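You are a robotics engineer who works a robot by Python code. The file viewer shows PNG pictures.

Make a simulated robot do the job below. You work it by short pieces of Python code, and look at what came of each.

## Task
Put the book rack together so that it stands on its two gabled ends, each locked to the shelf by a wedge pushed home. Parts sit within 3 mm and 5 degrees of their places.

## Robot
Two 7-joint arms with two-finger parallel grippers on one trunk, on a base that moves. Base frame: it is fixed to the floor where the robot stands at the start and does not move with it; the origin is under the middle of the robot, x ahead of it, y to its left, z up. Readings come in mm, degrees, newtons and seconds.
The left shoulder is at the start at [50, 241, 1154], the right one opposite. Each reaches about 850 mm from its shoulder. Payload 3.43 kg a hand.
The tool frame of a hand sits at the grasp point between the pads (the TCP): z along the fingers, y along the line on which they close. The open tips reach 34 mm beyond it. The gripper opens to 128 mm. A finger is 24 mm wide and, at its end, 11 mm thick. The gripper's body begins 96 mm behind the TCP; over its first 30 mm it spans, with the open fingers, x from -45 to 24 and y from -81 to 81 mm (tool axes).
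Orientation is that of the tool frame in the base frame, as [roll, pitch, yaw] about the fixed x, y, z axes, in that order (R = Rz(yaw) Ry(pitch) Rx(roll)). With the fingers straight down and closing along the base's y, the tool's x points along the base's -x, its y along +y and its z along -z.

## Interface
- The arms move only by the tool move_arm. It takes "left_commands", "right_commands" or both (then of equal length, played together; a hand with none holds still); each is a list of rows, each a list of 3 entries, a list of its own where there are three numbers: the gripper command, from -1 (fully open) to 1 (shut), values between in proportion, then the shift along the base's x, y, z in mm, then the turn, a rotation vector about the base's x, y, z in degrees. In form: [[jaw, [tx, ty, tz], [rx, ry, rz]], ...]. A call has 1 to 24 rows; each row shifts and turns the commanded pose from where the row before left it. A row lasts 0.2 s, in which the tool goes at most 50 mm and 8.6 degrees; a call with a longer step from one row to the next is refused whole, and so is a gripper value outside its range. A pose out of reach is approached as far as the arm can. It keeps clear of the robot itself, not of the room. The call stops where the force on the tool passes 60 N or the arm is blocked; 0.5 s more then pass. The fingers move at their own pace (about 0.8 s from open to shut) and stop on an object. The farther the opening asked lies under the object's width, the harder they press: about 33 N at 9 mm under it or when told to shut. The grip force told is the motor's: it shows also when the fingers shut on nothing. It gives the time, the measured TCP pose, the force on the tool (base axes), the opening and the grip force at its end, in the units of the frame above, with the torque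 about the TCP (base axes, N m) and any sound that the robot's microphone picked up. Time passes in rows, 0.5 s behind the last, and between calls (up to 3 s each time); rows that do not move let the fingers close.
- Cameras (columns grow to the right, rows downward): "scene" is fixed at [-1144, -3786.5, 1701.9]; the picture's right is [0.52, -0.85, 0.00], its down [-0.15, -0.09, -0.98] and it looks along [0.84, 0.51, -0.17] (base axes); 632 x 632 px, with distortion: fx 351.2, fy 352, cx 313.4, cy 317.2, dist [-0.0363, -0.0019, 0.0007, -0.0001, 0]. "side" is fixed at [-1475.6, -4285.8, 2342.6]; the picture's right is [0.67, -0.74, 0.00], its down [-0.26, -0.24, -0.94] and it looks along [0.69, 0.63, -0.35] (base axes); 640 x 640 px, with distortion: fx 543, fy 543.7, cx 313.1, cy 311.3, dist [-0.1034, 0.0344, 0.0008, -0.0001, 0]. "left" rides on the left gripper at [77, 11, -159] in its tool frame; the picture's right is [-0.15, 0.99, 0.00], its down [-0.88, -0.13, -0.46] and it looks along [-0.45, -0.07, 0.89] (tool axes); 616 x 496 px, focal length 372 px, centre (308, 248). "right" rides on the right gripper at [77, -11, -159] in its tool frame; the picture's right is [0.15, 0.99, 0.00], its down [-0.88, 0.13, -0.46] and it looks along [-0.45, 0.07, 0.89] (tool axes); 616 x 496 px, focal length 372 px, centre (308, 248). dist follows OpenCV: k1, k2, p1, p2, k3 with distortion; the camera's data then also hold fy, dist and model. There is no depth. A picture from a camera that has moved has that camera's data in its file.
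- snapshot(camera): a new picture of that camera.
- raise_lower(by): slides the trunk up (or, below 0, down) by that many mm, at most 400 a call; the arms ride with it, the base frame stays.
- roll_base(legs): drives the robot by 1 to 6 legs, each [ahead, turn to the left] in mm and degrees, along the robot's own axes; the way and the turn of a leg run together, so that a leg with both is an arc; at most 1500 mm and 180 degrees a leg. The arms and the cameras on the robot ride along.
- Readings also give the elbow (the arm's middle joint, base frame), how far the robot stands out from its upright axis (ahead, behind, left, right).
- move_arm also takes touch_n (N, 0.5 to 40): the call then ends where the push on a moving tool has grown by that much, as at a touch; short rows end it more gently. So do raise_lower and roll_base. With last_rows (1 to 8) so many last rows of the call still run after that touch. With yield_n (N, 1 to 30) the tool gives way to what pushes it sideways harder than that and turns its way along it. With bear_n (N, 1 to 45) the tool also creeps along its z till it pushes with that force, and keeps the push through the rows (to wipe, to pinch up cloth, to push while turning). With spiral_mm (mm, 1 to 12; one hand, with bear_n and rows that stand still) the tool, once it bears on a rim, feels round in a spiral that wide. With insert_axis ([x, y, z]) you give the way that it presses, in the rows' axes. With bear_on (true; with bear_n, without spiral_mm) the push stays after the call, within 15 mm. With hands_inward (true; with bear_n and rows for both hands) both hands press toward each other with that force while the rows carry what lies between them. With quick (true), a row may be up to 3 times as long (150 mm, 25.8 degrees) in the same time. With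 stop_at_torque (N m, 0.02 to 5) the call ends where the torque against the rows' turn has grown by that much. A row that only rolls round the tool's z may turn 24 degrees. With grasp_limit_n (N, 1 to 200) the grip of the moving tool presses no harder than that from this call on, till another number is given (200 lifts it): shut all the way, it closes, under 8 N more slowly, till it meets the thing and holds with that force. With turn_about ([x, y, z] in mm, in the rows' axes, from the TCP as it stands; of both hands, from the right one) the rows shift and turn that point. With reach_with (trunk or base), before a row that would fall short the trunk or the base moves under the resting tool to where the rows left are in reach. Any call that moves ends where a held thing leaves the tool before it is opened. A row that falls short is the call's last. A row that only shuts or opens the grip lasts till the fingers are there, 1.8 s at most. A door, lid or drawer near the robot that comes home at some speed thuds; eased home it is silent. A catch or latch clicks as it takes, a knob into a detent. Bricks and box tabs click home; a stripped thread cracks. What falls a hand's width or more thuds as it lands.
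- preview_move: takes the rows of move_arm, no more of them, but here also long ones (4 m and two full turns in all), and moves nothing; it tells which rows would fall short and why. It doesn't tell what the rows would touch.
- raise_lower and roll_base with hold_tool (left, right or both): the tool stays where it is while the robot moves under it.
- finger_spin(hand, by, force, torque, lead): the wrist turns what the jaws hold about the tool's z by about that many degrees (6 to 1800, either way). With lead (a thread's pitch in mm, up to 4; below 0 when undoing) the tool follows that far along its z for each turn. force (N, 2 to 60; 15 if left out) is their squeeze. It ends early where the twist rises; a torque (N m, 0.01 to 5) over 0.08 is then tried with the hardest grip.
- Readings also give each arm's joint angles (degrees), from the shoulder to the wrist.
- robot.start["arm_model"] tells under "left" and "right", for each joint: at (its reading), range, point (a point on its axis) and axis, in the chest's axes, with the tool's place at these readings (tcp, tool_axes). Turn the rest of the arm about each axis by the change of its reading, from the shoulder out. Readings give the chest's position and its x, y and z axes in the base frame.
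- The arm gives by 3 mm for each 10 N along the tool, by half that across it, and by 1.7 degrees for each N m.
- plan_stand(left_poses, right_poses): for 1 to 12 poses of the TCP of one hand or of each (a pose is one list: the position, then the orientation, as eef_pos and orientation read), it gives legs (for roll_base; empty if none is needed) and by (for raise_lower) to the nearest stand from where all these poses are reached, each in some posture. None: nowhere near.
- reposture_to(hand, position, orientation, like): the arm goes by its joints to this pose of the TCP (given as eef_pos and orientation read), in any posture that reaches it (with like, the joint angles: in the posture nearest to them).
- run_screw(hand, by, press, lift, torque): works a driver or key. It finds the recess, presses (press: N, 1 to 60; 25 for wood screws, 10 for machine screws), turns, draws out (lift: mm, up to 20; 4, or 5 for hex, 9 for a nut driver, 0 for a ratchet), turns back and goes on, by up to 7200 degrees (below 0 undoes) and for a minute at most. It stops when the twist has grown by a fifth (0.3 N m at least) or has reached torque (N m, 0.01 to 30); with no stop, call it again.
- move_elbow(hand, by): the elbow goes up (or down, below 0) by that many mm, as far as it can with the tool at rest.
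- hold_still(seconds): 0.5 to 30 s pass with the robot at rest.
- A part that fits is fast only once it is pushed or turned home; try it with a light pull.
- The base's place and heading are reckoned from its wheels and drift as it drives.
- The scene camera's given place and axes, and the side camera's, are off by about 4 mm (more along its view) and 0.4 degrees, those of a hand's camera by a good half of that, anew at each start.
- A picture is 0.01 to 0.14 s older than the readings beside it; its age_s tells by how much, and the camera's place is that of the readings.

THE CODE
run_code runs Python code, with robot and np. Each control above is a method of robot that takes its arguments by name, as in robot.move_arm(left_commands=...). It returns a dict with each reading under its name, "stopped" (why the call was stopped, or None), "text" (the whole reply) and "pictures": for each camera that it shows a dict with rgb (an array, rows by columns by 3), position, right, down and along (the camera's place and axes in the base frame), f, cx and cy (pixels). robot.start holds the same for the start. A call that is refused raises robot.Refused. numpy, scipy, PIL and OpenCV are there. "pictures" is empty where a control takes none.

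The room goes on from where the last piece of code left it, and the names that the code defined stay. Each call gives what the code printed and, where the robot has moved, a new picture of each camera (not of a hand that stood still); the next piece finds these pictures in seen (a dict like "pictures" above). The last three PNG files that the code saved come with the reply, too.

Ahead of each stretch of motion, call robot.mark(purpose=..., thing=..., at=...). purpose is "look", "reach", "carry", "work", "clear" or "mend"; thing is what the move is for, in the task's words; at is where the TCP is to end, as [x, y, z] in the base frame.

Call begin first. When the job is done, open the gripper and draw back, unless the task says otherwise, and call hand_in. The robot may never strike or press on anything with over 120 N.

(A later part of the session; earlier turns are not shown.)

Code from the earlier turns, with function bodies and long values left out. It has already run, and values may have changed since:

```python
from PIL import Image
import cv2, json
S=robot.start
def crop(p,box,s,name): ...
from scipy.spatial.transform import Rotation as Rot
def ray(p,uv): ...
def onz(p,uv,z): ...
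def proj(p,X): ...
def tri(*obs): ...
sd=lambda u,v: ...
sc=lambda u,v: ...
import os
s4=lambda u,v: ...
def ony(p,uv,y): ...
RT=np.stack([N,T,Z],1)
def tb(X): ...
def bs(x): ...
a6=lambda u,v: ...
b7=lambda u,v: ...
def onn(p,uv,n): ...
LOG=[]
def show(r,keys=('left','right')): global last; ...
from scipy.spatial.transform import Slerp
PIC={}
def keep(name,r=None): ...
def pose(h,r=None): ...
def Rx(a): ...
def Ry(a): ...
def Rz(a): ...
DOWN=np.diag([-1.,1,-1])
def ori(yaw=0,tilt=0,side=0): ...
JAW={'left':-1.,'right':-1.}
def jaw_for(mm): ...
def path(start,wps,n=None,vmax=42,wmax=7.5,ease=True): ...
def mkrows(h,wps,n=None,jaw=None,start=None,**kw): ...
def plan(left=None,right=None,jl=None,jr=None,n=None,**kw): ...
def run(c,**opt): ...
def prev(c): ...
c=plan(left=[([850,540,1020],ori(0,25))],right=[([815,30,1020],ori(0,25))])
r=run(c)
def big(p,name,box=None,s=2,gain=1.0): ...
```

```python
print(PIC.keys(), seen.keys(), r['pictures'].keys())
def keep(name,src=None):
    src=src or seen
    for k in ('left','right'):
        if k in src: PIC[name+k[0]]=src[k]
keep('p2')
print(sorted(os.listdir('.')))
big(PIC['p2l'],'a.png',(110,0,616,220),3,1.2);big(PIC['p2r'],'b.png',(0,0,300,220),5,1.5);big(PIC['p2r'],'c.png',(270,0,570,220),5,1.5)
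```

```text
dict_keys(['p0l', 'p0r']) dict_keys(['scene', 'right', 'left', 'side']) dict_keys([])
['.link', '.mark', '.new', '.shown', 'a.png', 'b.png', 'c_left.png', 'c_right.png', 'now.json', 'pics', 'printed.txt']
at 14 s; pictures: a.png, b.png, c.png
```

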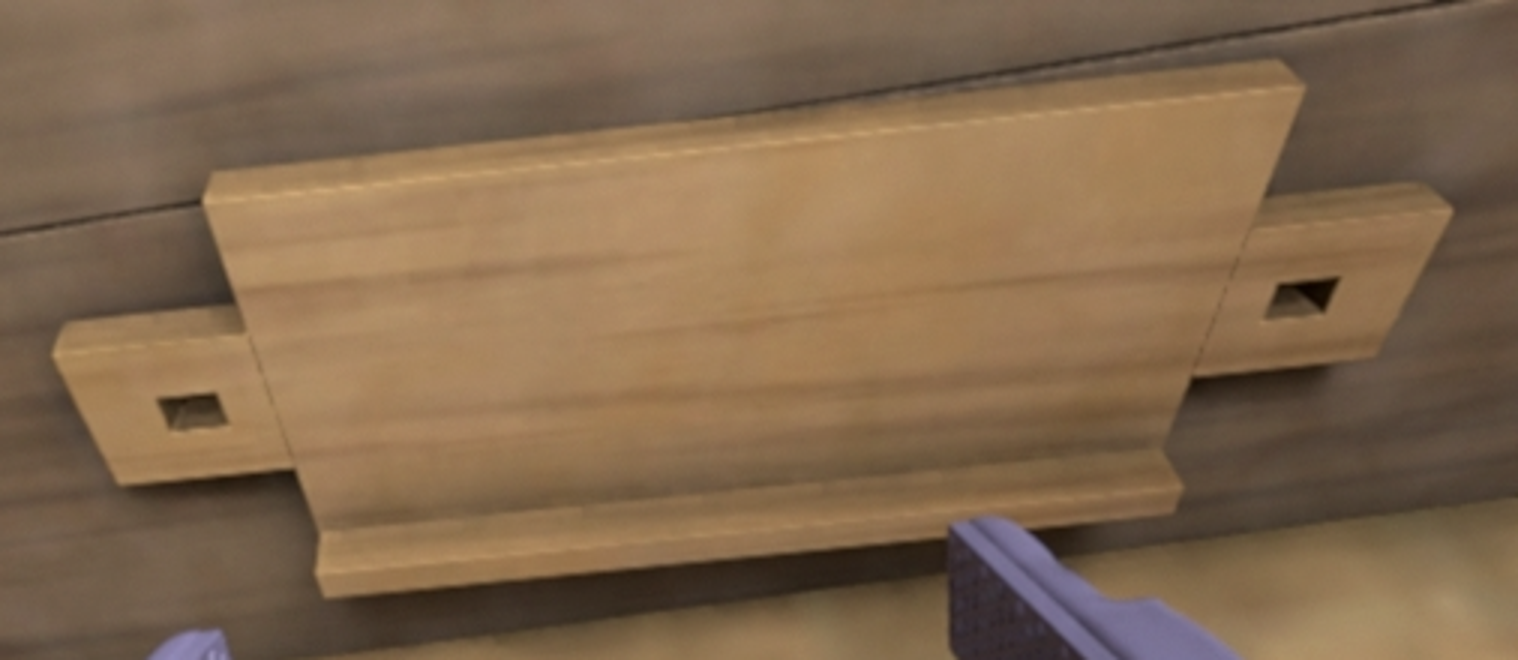

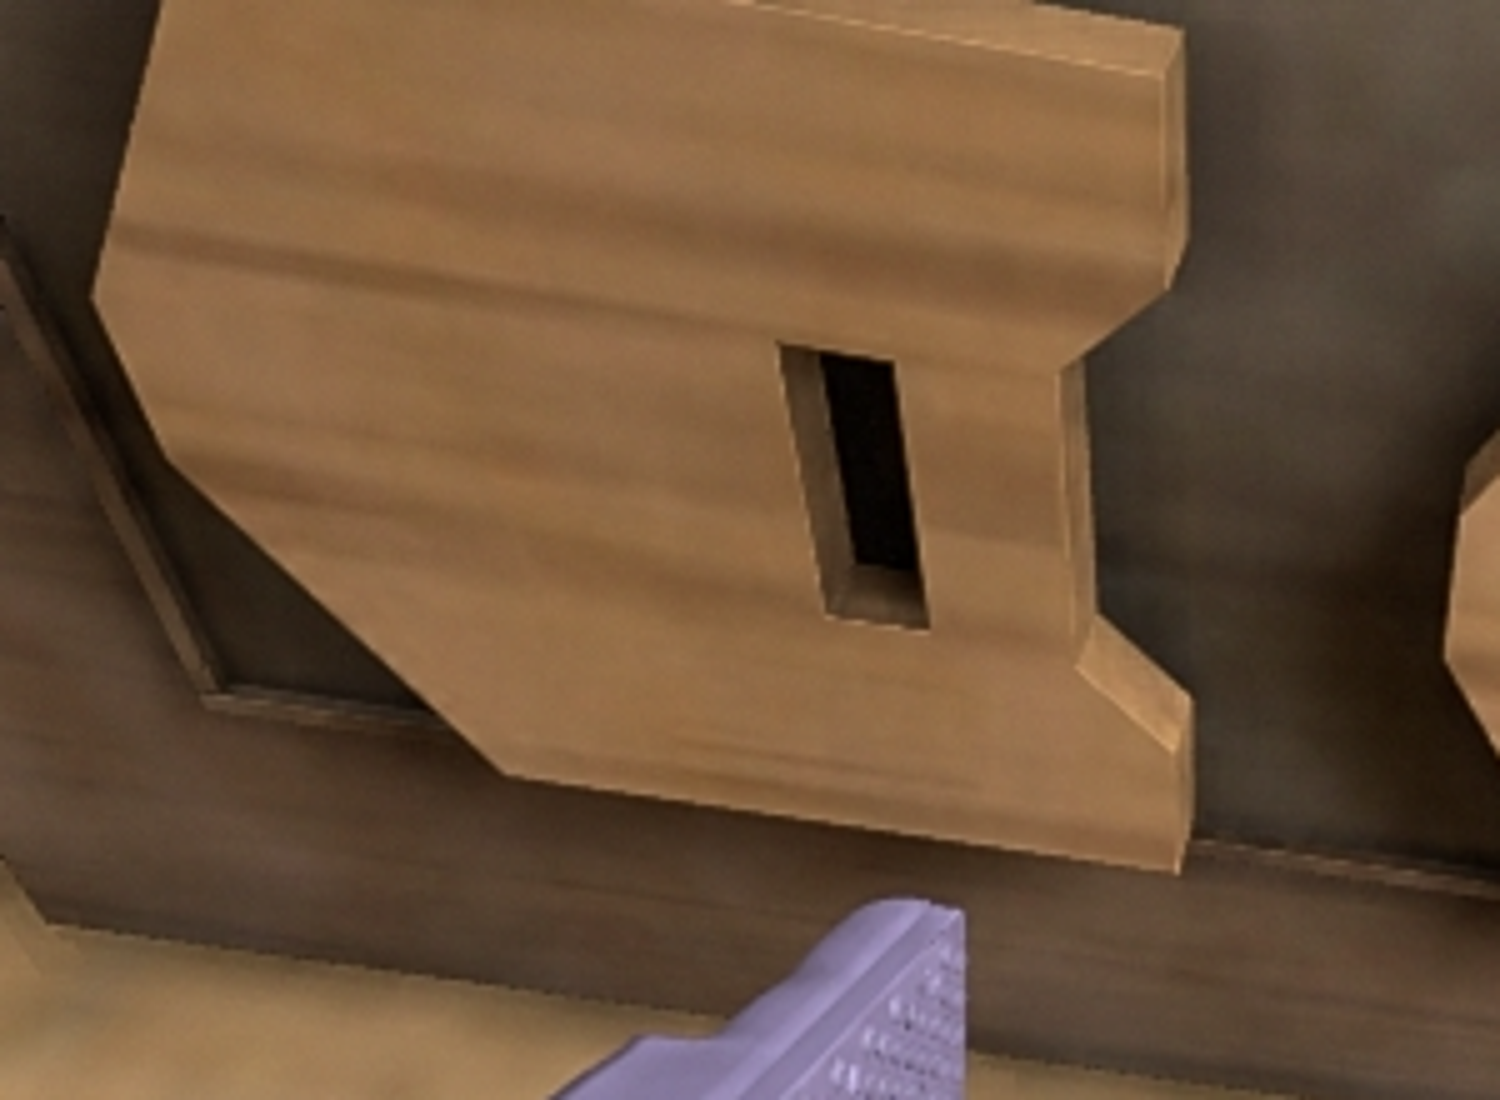

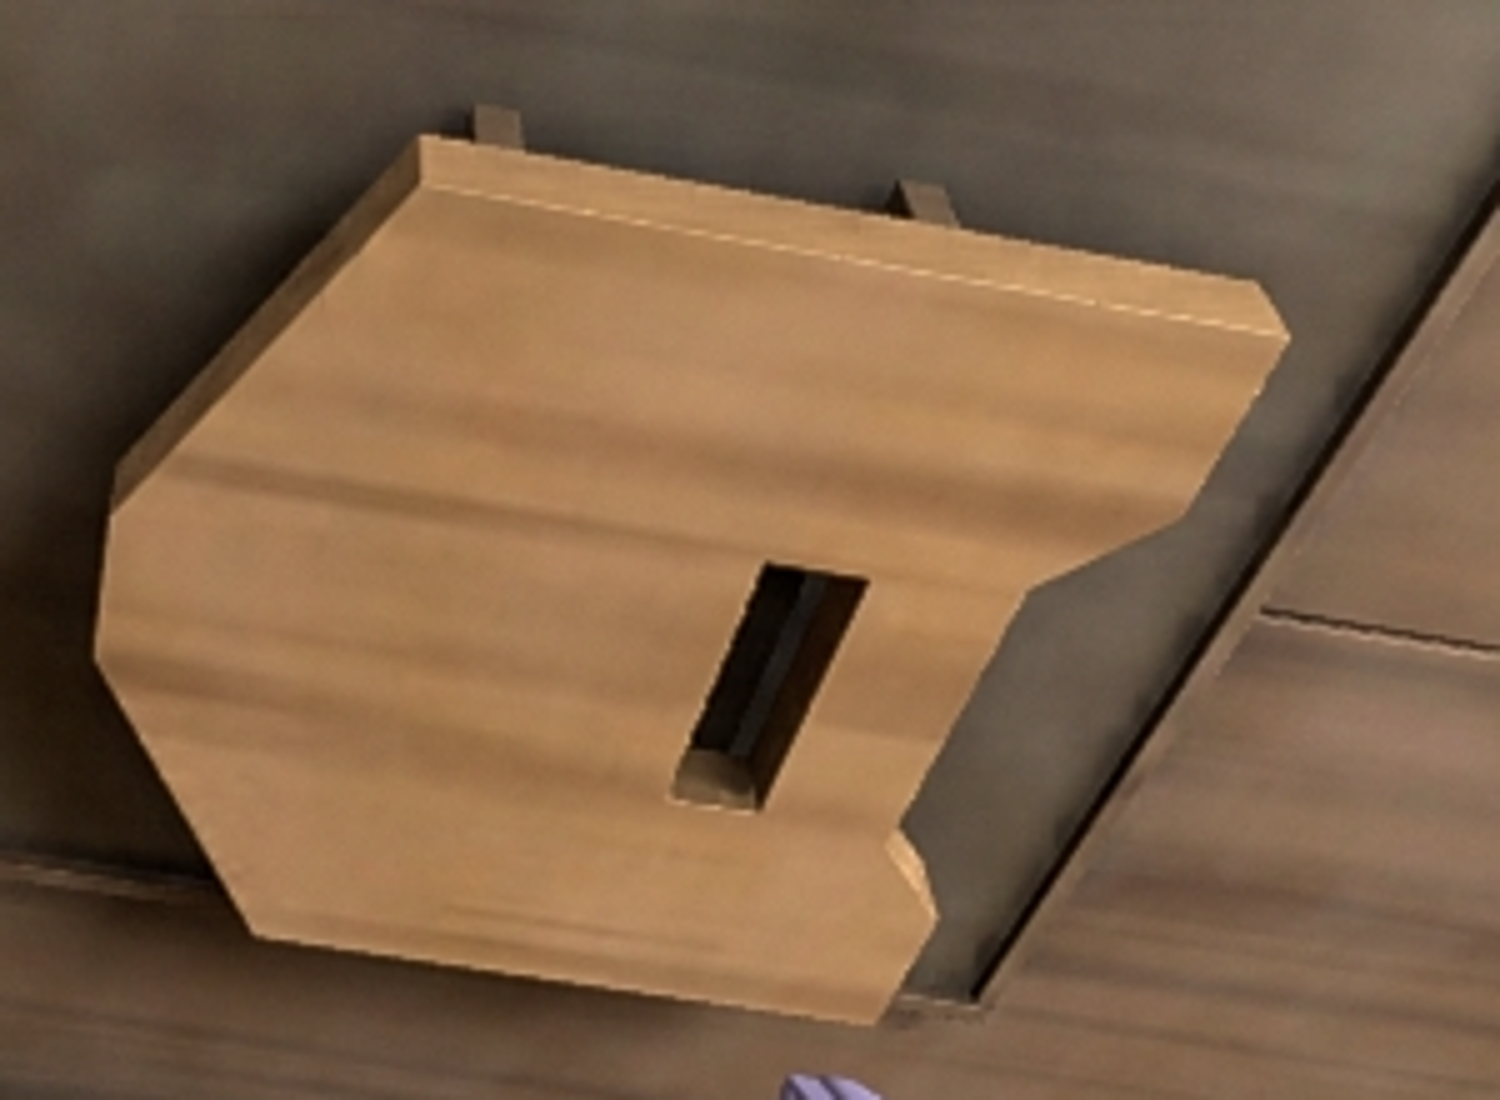

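```python
fs=sorted(os.listdir('pics')); print(fs)
im=Image.open('pics/'+[f for f in fs if 'left' in f][0]); print(im.info)
```

```text
['000_left.json', '000_left.png', '000_right.json', '000_right.png', '000_scene.json', '000_scene.png', '000_side.json', '000_side.png', '001_left.json', '001_left.png', '001_right.json', '001_right.png', '001_scene.json', '001_scene.png', '001_side.json', '001_side.png', '008_left.json', '008_left.png', '008_right.json', '008_right.png', '008_scene.json', '008_scene.png', '008_side.json', '008_side.png', '010_left.json', '010_left.png', '010_right.json', '010_right.png', '010_scene.json', '010_scene.png', '010_side.json', '010_side.png', '012_left.json', '012_left.png', '012_right.json', '012_right.png', '012_scene.json', '012_scene.png', '012_side.json', '012_side.png', '014_left.json', '014_left.png', '014_right.json', '014_right.png', '014_scene.json', '014_scene.png', '014_side.json', '014_side.png']
Traceback (most recent call last):
  File "code10", line 3, in <module>
    im=Image.open('pics/'+[f for f in fs if 'left' in f][0]); print(im.info)
PIL.UnidentifiedImageError: cannot identify image file 'pics/000_left.json'
at 14 s; pictures: none, as the robot has not moved
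```

```python
for f in ('008','010','012','014'): print(f,open(f'pics/{f}_left.json').read()[:400])
def load(f):
    d=json.load(open(f'pics/{f}.json')); d={k:(np.array(v) if isinstance(v,list) else v) for k,v in d.items()}
    d['rgb']=np.array(Image.open(f'pics/{f}.png').convert('RGB')); return d
```

```text
008 {"position": [362.3, 45.8, 1258.9], "right": [0.1448, 0.9895, -0.0024], "down": [0.881, -0.1278, 0.4555], "along": [0.4503, -0.068, -0.8902], "f": 372.3, "cx": 308.0, "cy": 248.0, "age_s": 0.053}
010 {"position": [619.8, 245.7, 1258.1], "right": [0.2108, 0.9775, 0.0006], "down": [0.8698, -0.1879, 0.4562], "along": [0.4461, -0.0957, -0.8898], "f": 372.3, "cx": 308.0, "cy": 248.0, "age_s": 0.032}
012 {"position": [619.8, 245.7, 1258.1], "right": [0.2108, 0.9775, 0.0006], "down": [0.8698, -0.1879, 0.4562], "along": [0.4461, -0.0957, -0.8898], "f": 372.3, "cx": 308.0, "cy": 248.0, "age_s": 0.032}
014 {"position": [821.4, 368.3, 1132.7], "right": [0.3591, 0.9314, 0.0594], "down": [0.5597, -0.2658, 0.7849], "along": [0.7468, -0.2486, -0.6168], "f": 372.3, "cx": 308.0, "cy": 248.0, "age_s": 0.056}
at 14 s; pictures: none, as the robot has not moved
```

```python
PIC['p1l']=load('010_left');PIC['p1r']=load('010_right')
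big(PIC['p1l'],'a.png',(0,150,220,380),6,1.5)
big(PIC['p1r'],'b.png',(160,240,360,350),7,1.8)
big(PIC['p1l'],'c.png',(280,270,520,360),6,1.3)
```

```text
at 14 s; pictures: a.png, b.png, c.png
```

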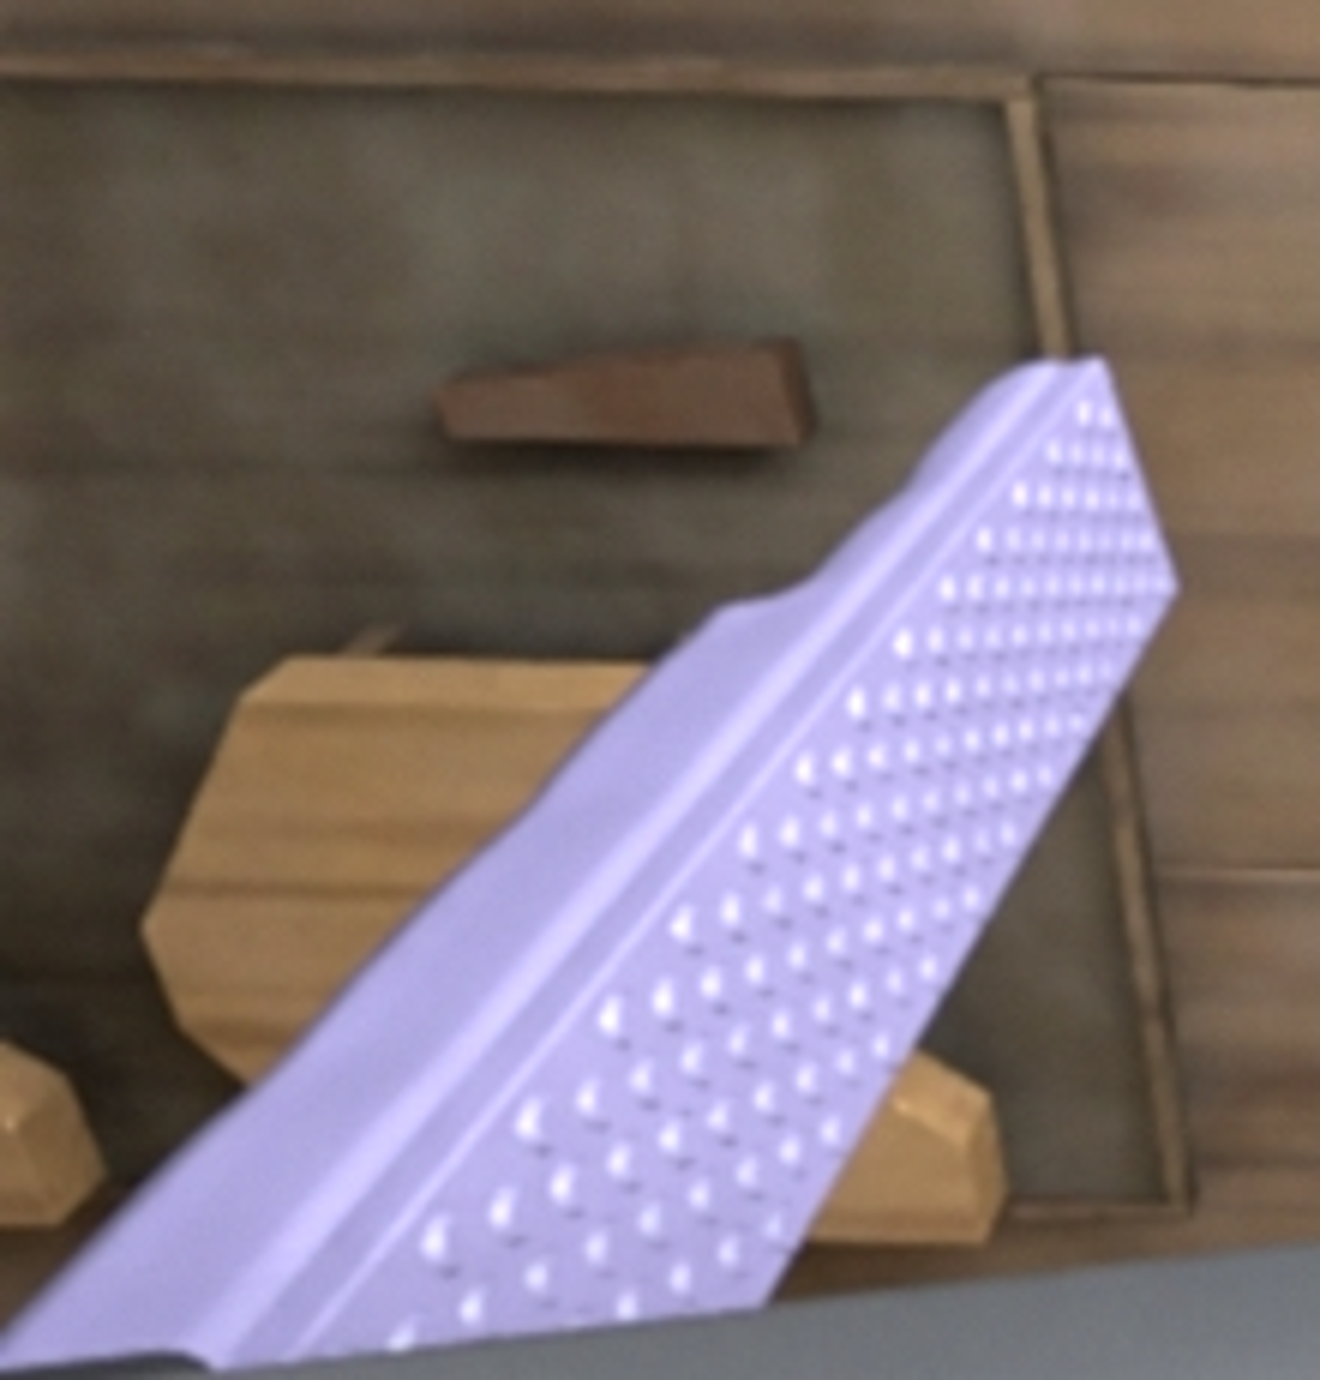

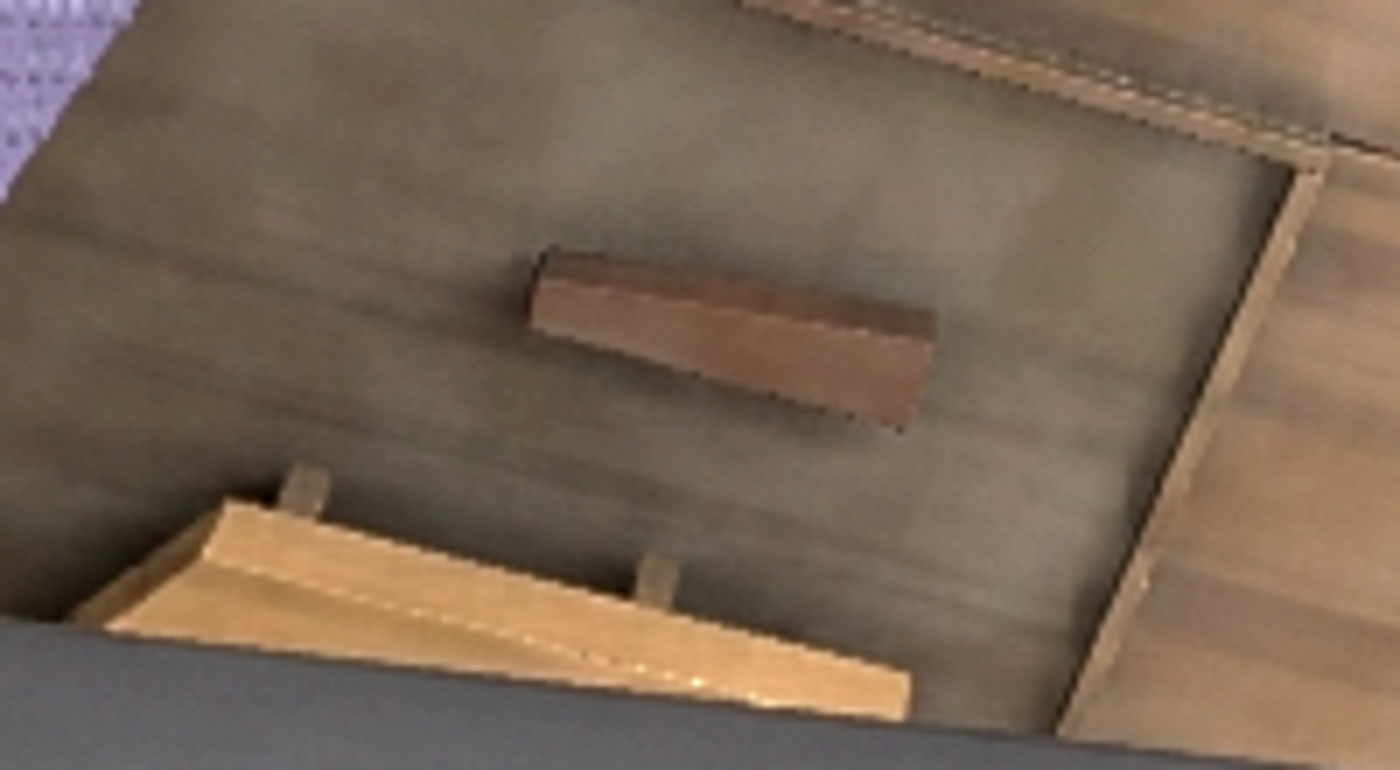

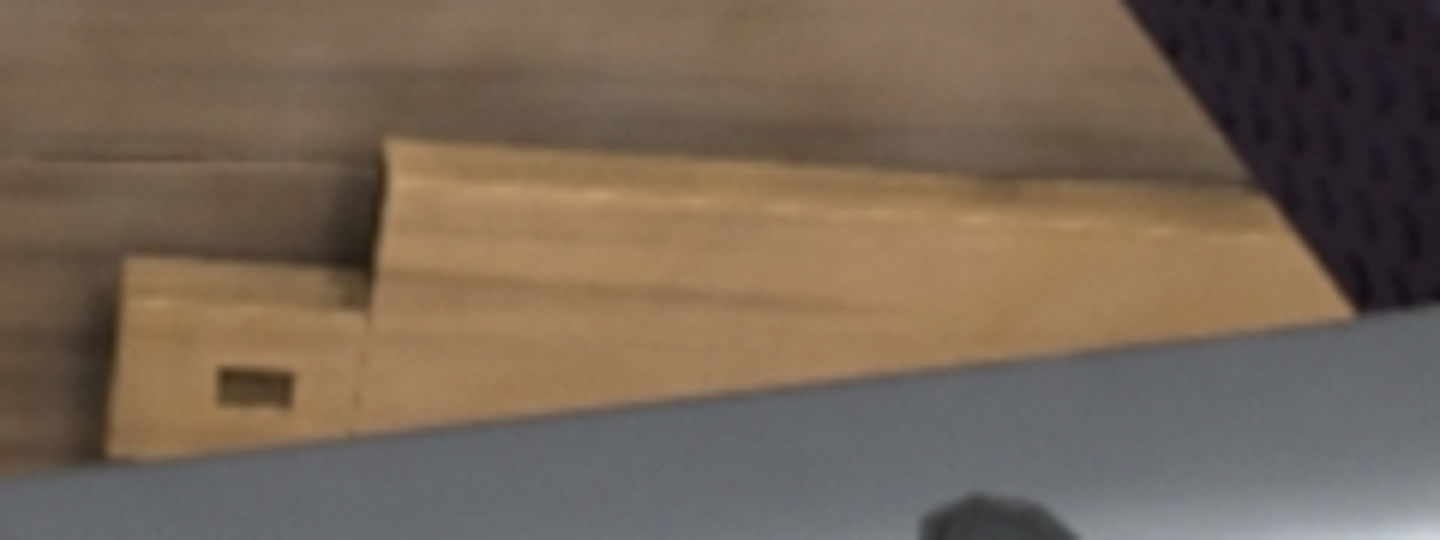

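```python
big(PIC['p1r'],'a.png',(0,150,140,310),7,2.0)
big(PIC['p2l'],'b.png',(120,90,220,170),12,1.3)
big(PIC['p2l'],'c.png',(500,50,600,130),12,1.3)
```

```text
at 14 s; pictures: a.png, b.png, c.png
```

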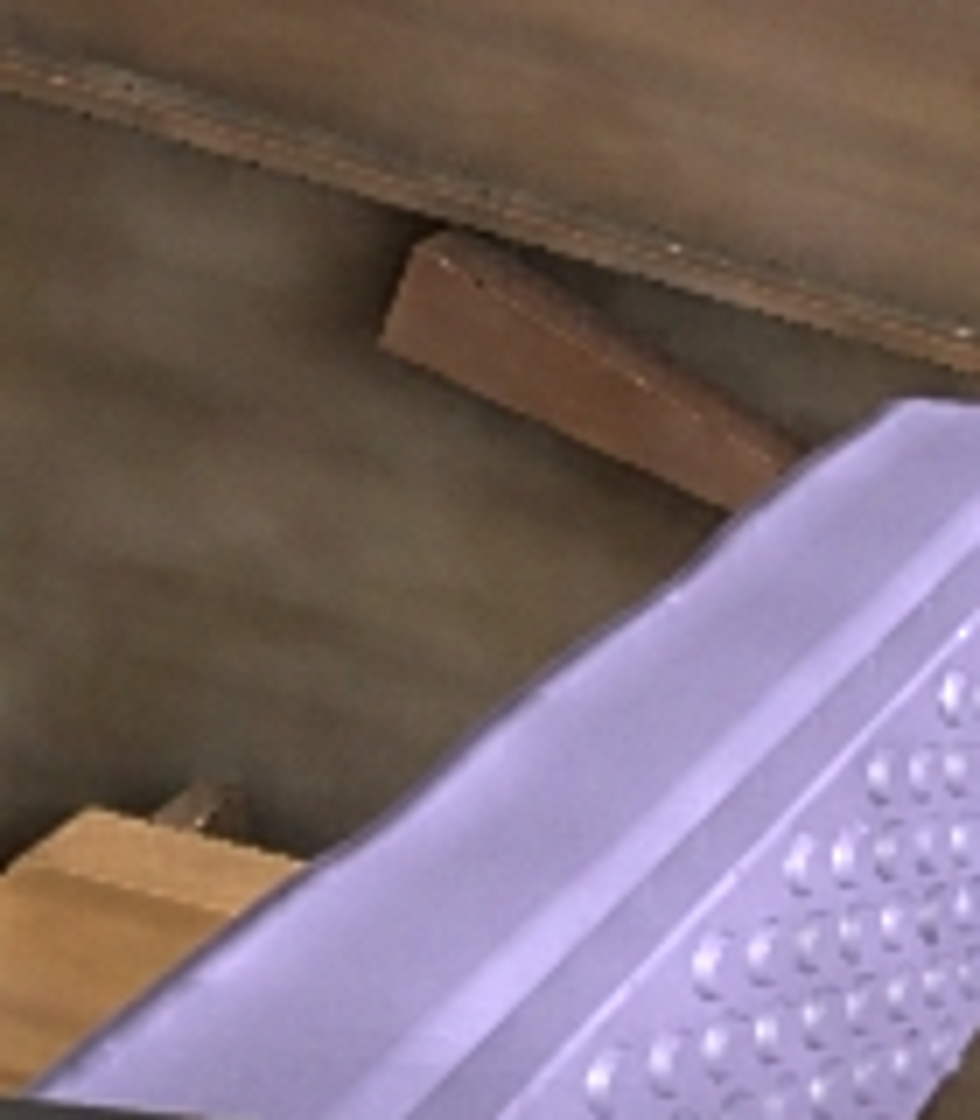

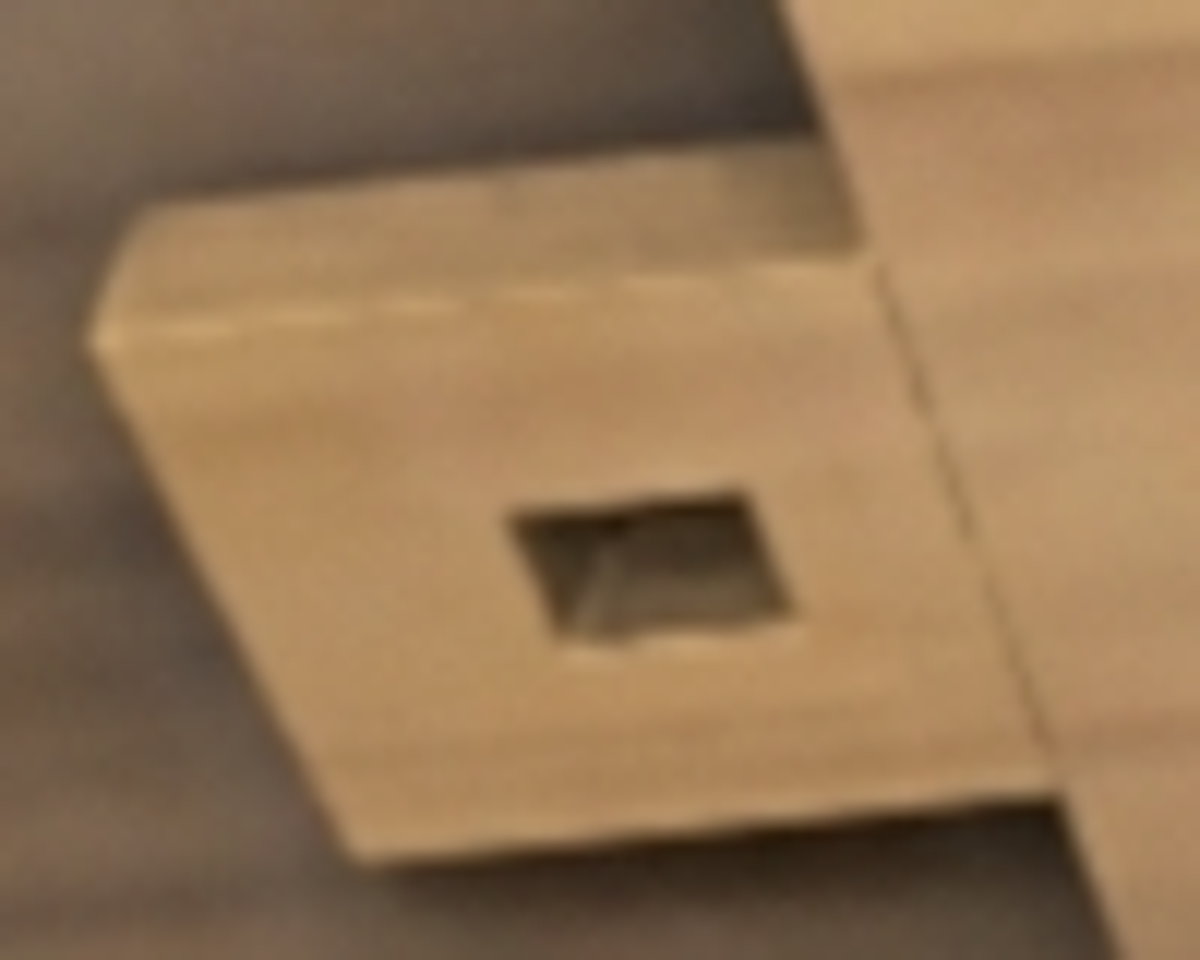

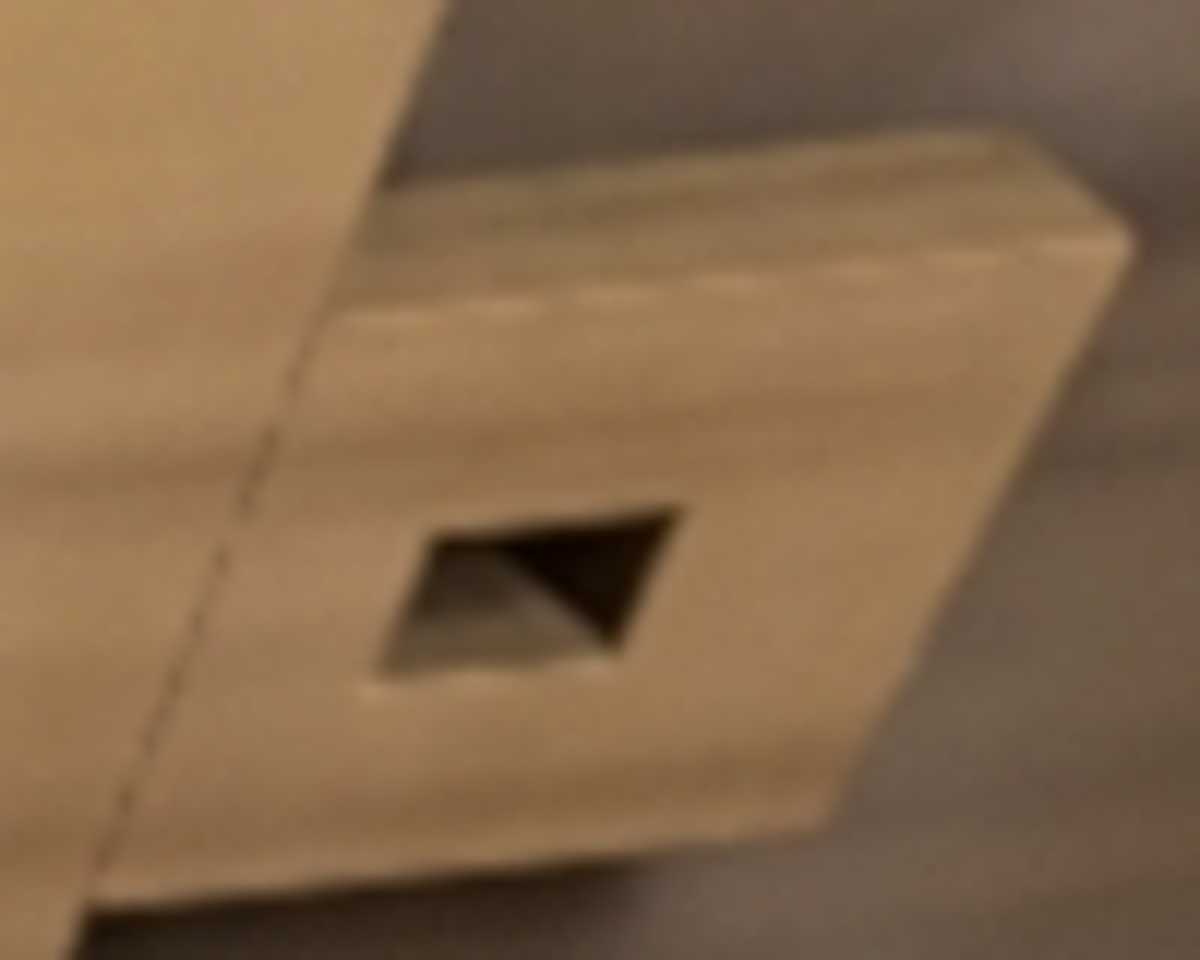

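```python
def px(x0,y0,s): return lambda u,v:(x0+u/s,y0+v/s)
def T3(*o):
    X,e=tri(*o); return tb(X).round(1),e
p1l,p1r,p2l,p2r=[PIC[k] for k in('p1l','p1r','p2l','p2r')]
A=px(110,0,3);B=px(120,90,12);C=px(500,50,12);D=px(280,270,6)
print('shelf near top',T3((p2l,A(205,200)),(p1l,D(387,181))))
print('shelf near bot',T3((p2l,A(212,173)),(p1l,D(386,139))))
print('ten top',T3((p2l,B(88,343)),(p1l,D(120,300))))
print('ten bot',T3((p2l,B(143,210)),(p1l,D(126,256))))
print('ten far',T3((p2l,B(355,866)),(p1l,D(107,458))))
print('hole',T3((p2l,B(503,515)),(p1l,D(218,366))),T3((p2l,B(797,618)),(p1l,D(292,411))))
E=px(0,150,6);F=px(160,240,7);G=px(270,0,5);H=px(0,0,5);I=px(0,150,7)
print('e1 near gable top',T3((p2r,G(422,182)),(p1l,E(240,700)),(p1r,F(205,555))))
print('e1 near gable bot',T3((p2r,G(421,134)),(p1l,E(290,657)),(p1r,F(226,500))))
print('e1 peak',T3((p2r,G(110,517)),(p1l,E(142,932))))
print('e1 far foot',T3((p2r,G(875,1025)),(p1l,E(985,1243))))
print('e1 near foot bot',T3((p2r,G(1256,281)),(p1r,F(911,676))))
print('batten',T3((p2r,G(476,104)),(p1r,F(298,463))),T3((p2r,G(942,187)),(p1r,F(679,562))))
print('tray near corner',T3((p1l,E(1034,78)),(p1r,F(1330,150))))
print('tray far corner',T3((p1l,E(1190,1215)),(p2r,G(985,1010))))
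print('w1',T3((p1l,E(795,446)),(p1r,F(905,432))),T3((p1l,E(447,438)),(p1r,F(531,325))),T3((p1l,E(773,353)),(p1r,F(932,343))))
print('table crack',T3((p1l,E(1160,875)),(p2r,G(1262,610))))
```

```text
shelf near top (array([847.7, 444.5, 823.4]), [1.3, 1.3])
shelf near bot (array([846.1, 445. , 809.4]), [0.5, 0.5])
ten top (array([884.1, 381.9, 824.1]), [0.8, 0.8])
ten bot (array([882.8, 383.1, 808.4]), [0.8, 0.8])
ten far (array([933.1, 379.3, 824.9]), [0.8, 0.8])
hole (array([902.5, 406.2, 825.6]), [0.8, 0.8]) (array([915. , 425.1, 826.7]), [1.0, 1.0])
e1 near gable top (array([790.8,  51.6, 848.4]), [1.9, 1.5, 1.5])
e1 near gable bot (array([790.8,  51.5, 831.6]), [2.2, 2.1, 0.7])
e1 peak (array([850.1,  12.2, 850.3]), [0.8, 0.8])
e1 far foot (array([941.7, 183.7, 845.7]), [0.6, 0.6])
e1 near foot bot (array([796.6, 186.4, 824.3]), [0.5, 0.5])
batten (array([795.6,  61.1, 809.5]), [0.1, 0.1]) (array([796.2, 137.7, 809.2]), [0.0, 0.0])
tray near corner (array([662.6, 225.2, 816.7]), [1.6, 1.6])
tray far corner (array([960.7, 223.6, 814.6]), [0.7, 0.7])
w1 (array([738. , 168.5, 828. ]), [0.9, 0.9]) (array([736.7,  97.4, 829.2]), [0.1, 0.1]) (array([717.6, 167.6, 827.7]), [1.1, 1.1])
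table crack (array([855.6, 227.2, 812.1]), [0.7, 0.7])
at 14 s; pictures: none, as the robot has not moved
```

```python
def OZ(p,uv,z): return tb(onz(p,uv,z)).round(1)
zs=824.5
for n,uv in dict(nearR=A(205,200),nearL=A(1304,88),lipbR=A(320,533),lipbL=A(1163,448),tRno=B(88,343),tRfo=B(355,866),tRni=B(878,262),tRfi=B(1060,795),hR1=B(503,515),hR2=B(745,488),hR3=B(797,618),hR4=B(558,644),tLno=C(1135,238),tLfo=C(825,822),tLni=C(330,312),tLfi=C(85,910),hL1=C(432,540),hL2=C(688,505),hL3=C(620,660),hL4=C(377,680)).items():
    print(n,OZ(p2l,uv,zs))
for z in (809,811): print('bot',OZ(p2l,A(212,173),z),OZ(p2l,A(1282,60),z))
for z in (840,845,850): print('lip',z,OZ(p2l,A(316,572),z),OZ(p2l,A(325,597),z),OZ(p2l,A(1183,488),z),OZ(p2l,A(1175,512),z))
ze=847
print('e1')
for uv in [(422,182),(110,517),(95,657),(252,935),(875,1025),(925,915),(886,848),(1028,592),(1182,518),(1290,338),(765,561),(870,578),(760,812),(670,798)]: print(uv,OZ(p2r,G(*uv),ze))
for z in (829,831,833): print('bot',z,OZ(p2r,G(421,134),z),OZ(p2r,G(1256,281),z),OZ(p2r,G(117,467),z))
print('e2')
for uv in [(92,298),(165,460),(505,773),(1180,875),(1173,752),(1076,663),(1060,372),(1166,290),(1163,73),(778,342),(894,361),(930,631),(826,615),(162,0)]: print(uv,OZ(p2r,H(*uv),ze))
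for z in (829,831,833): print('bot',z,OZ(p2r,H(1184,29),z),OZ(p2r,H(1194,697),z),OZ(p2r,H(856,565),z))
print('w1',[OZ(p1r,F(*uv),826) for uv in [(541,277),(531,325),(905,432),(932,343)]],[OZ(p1r,F(*uv),812) for uv in [(548,249),(936,313)]])
print('w2',[OZ(p1r,I(*uv),826) for uv in [(417,247),(380,343),(730,512),(785,472)]],[OZ(p1r,I(*uv),812) for uv in [(448,229)]])
print('wall',OZ(p2l,(50,240),809),OZ(p2l,(600,169),809),OZ(p2r,(10,185),809),OZ(p2r,(600,265),809))
print('edge',OZ(p1r,(172,20),809),OZ(p1r,(600,178),809))
```

```text
nearR [845.8 445.6 824.5]
nearL [863.1 740.1 824.5]
lipbR [963.9 438.5 824.5]
lipbL [979.3 734.1 824.5]
tRno [883.  382.6 824.5]
tRfo [932.4 379.6 824.5]
tRni [886.3 442.5 824.5]
tRfi [935.6 439.3 824.5]
hR1 [902.3 406.2 824.5]
hR2 [903.2 425.4 824.5]
hR3 [915.3 424.7 824.5]
hR4 [914.4 405.3 824.5]
tLno [905.2 797.4 824.5]
tLfo [953.2 795.  824.5]
tLni [901.3 739.1 824.5]
tLfi [951.3 735.8 824.5]
hL1 [921.6 753.2 824.5]
hL2 [921.9 772.3 824.5]
hL3 [934.8 772.1 824.5]
hL4 [933.4 753.1 824.5]
bot [845.7 445.2 809. ] [862.2 740.7 809. ]
bot [844.9 445.9 811. ] [861.3 739.5 811. ]
lip 840 [967.9 437.2 840. ] [980.1 436.4 840. ] [984.8 736.6 840. ] [995.5 736.8 840. ]
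lip 845 [963.6 439.1 845. ] [975.5 438.4 845. ] [980.1 733.4 845. ] [990.6 733.6 845. ]
lip 850 [959.2 441.1 850. ] [970.9 440.4 850. ] [975.4 730.2 850. ] [985.8 730.5 850. ]
e1
(422, 182) [793.5  51.6 847. ]
(110, 517) [853.1  12.2 847. ]
(95, 657) [880.6  12.2 847. ]
(252, 935) [941.1  50.3 847. ]
(875, 1025) [941.4 183.3 847. ]
(925, 915) [910.8 180.2 847. ]
(886, 848) [896.3 165.9 847. ]
(1028, 592) [840.6 166.  847. ]
(1182, 518) [824.  183.5 847. ]
(1290, 338) [794.6 183.4 847. ]
(765, 561) [842.5 121.3 847. ]
(870, 578) [842.6 139.5 847. ]
(760, 812) [892.4 139.5 847. ]
(670, 798) [892.3 122.1 847. ]
bot 829 [794.   51.8 829. ] [794.5 183.5 829. ] [854.4  11.9 829. ]
bot 831 [793.3  51.6 831. ] [793.8 182.5 831. ] [853.2  12.  831. ]
bot 833 [792.5  51.4 833. ] [793.  181.4 833. ] [852.1  12.  833. ]
e2
(92, 298) [ 852.3 -207.9  847. ]
(165, 460) [ 880.1 -208.7  847. ]
(505, 773) [ 939.7 -169.7  847. ]
(1180, 875) [941.2 -36.5 847. ]
(1173, 752) [910.5 -37.1 847. ]
(1076, 663) [893.7 -54.4 847. ]
(1060, 372) [838.9 -53.4 847. ]
(1166, 290) [823.2 -36.1 847. ]
(1163, 73) [792.8 -35.8 847. ]
(778, 342) [841.4 -98.1 847. ]
(894, 361) [841.5 -79.9 847. ]
(930, 631) [891.5 -80.5 847. ]
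(826, 615) [891.4 -99.  847. ]
(162, 0) [ 805.4 -176.8  847. ]
bot 829 [793.5 -36.1 829. ] [910.9 -36.4 829. ] [892.7 -99.  829. ]
bot 831 [792.8 -35.7 831. ] [909.4 -36.  831. ] [891.3 -98.2 831. ]
bot 833 [792.  -35.3 833. ] [907.9 -35.6 833. ] [889.9 -97.4 833. ]
w1 [array([728.3,  96.6, 826. ]), array([738.9,  97.2, 826. ]), array([740.4, 168.6, 826. ]), array([720. , 167.6, 826. ])] [array([731.3,  96.2, 812. ]), array([722.4, 168.6, 812. ])]
w2 [array([ 669.4, -118.6,  826. ]), array([ 688. , -123.9,  826. ]), array([700.9, -68.2, 826. ]), array([690.7, -60.1, 826. ])] [array([ 671.9, -121.6,  812. ])]
wall [1038.5  191.8  809. ] [1044.6  875.   809. ] [1045.5 -327.   809. ] [1045.2  456.7  809. ]
edge [474.1 -29.4 809. ] [477.  459.8 809. ]
at 14 s; pictures: none, as the robot has not moved
```

```python
big(p2r,'a.png',(0,160,220,340),6,1.5);big(p2r,'b.png',(400,200,616,390),6,1.8)
def camtool(p,h,r=None):
    P,R=pose(h,r)
    return R.T@(tb(p['position'])-P), R.T@np.stack([tb(p['right']),tb(p['down']),tb(p['along'])],1)
CT={h:camtool(PIC['p2'+h[0]],h) for h in('left','right')}
print(CT)
a=np.array(Image.open('pics/014_left.png').convert('RGB'))
Image.fromarray(np.hstack([a[160:400,0:220],a[160:400,400:616]])).resize((436*3,720),Image.BICUBIC).save('c.png')
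```

```text
{'left': (array([  75.5652627 ,   10.39969025, -159.71608408]), array([[-1.46071888e-01, -8.80991106e-01, -4.49948275e-01],
       [ 9.89267110e-01, -1.29648854e-01, -6.72086426e-02],
       [ 8.47196820e-04, -4.55002842e-01,  8.90496484e-01]])), 'right': (array([  76.11262984,  -11.44681497, -160.72951816]), array([[ 0.14700608, -0.88149697, -0.44878596],
       [ 0.98912607,  0.12995517,  0.06877062],
       [-0.00230414, -0.45394982,  0.89100053]]))}
at 14 s; pictures: a.png, b.png, c.png
```

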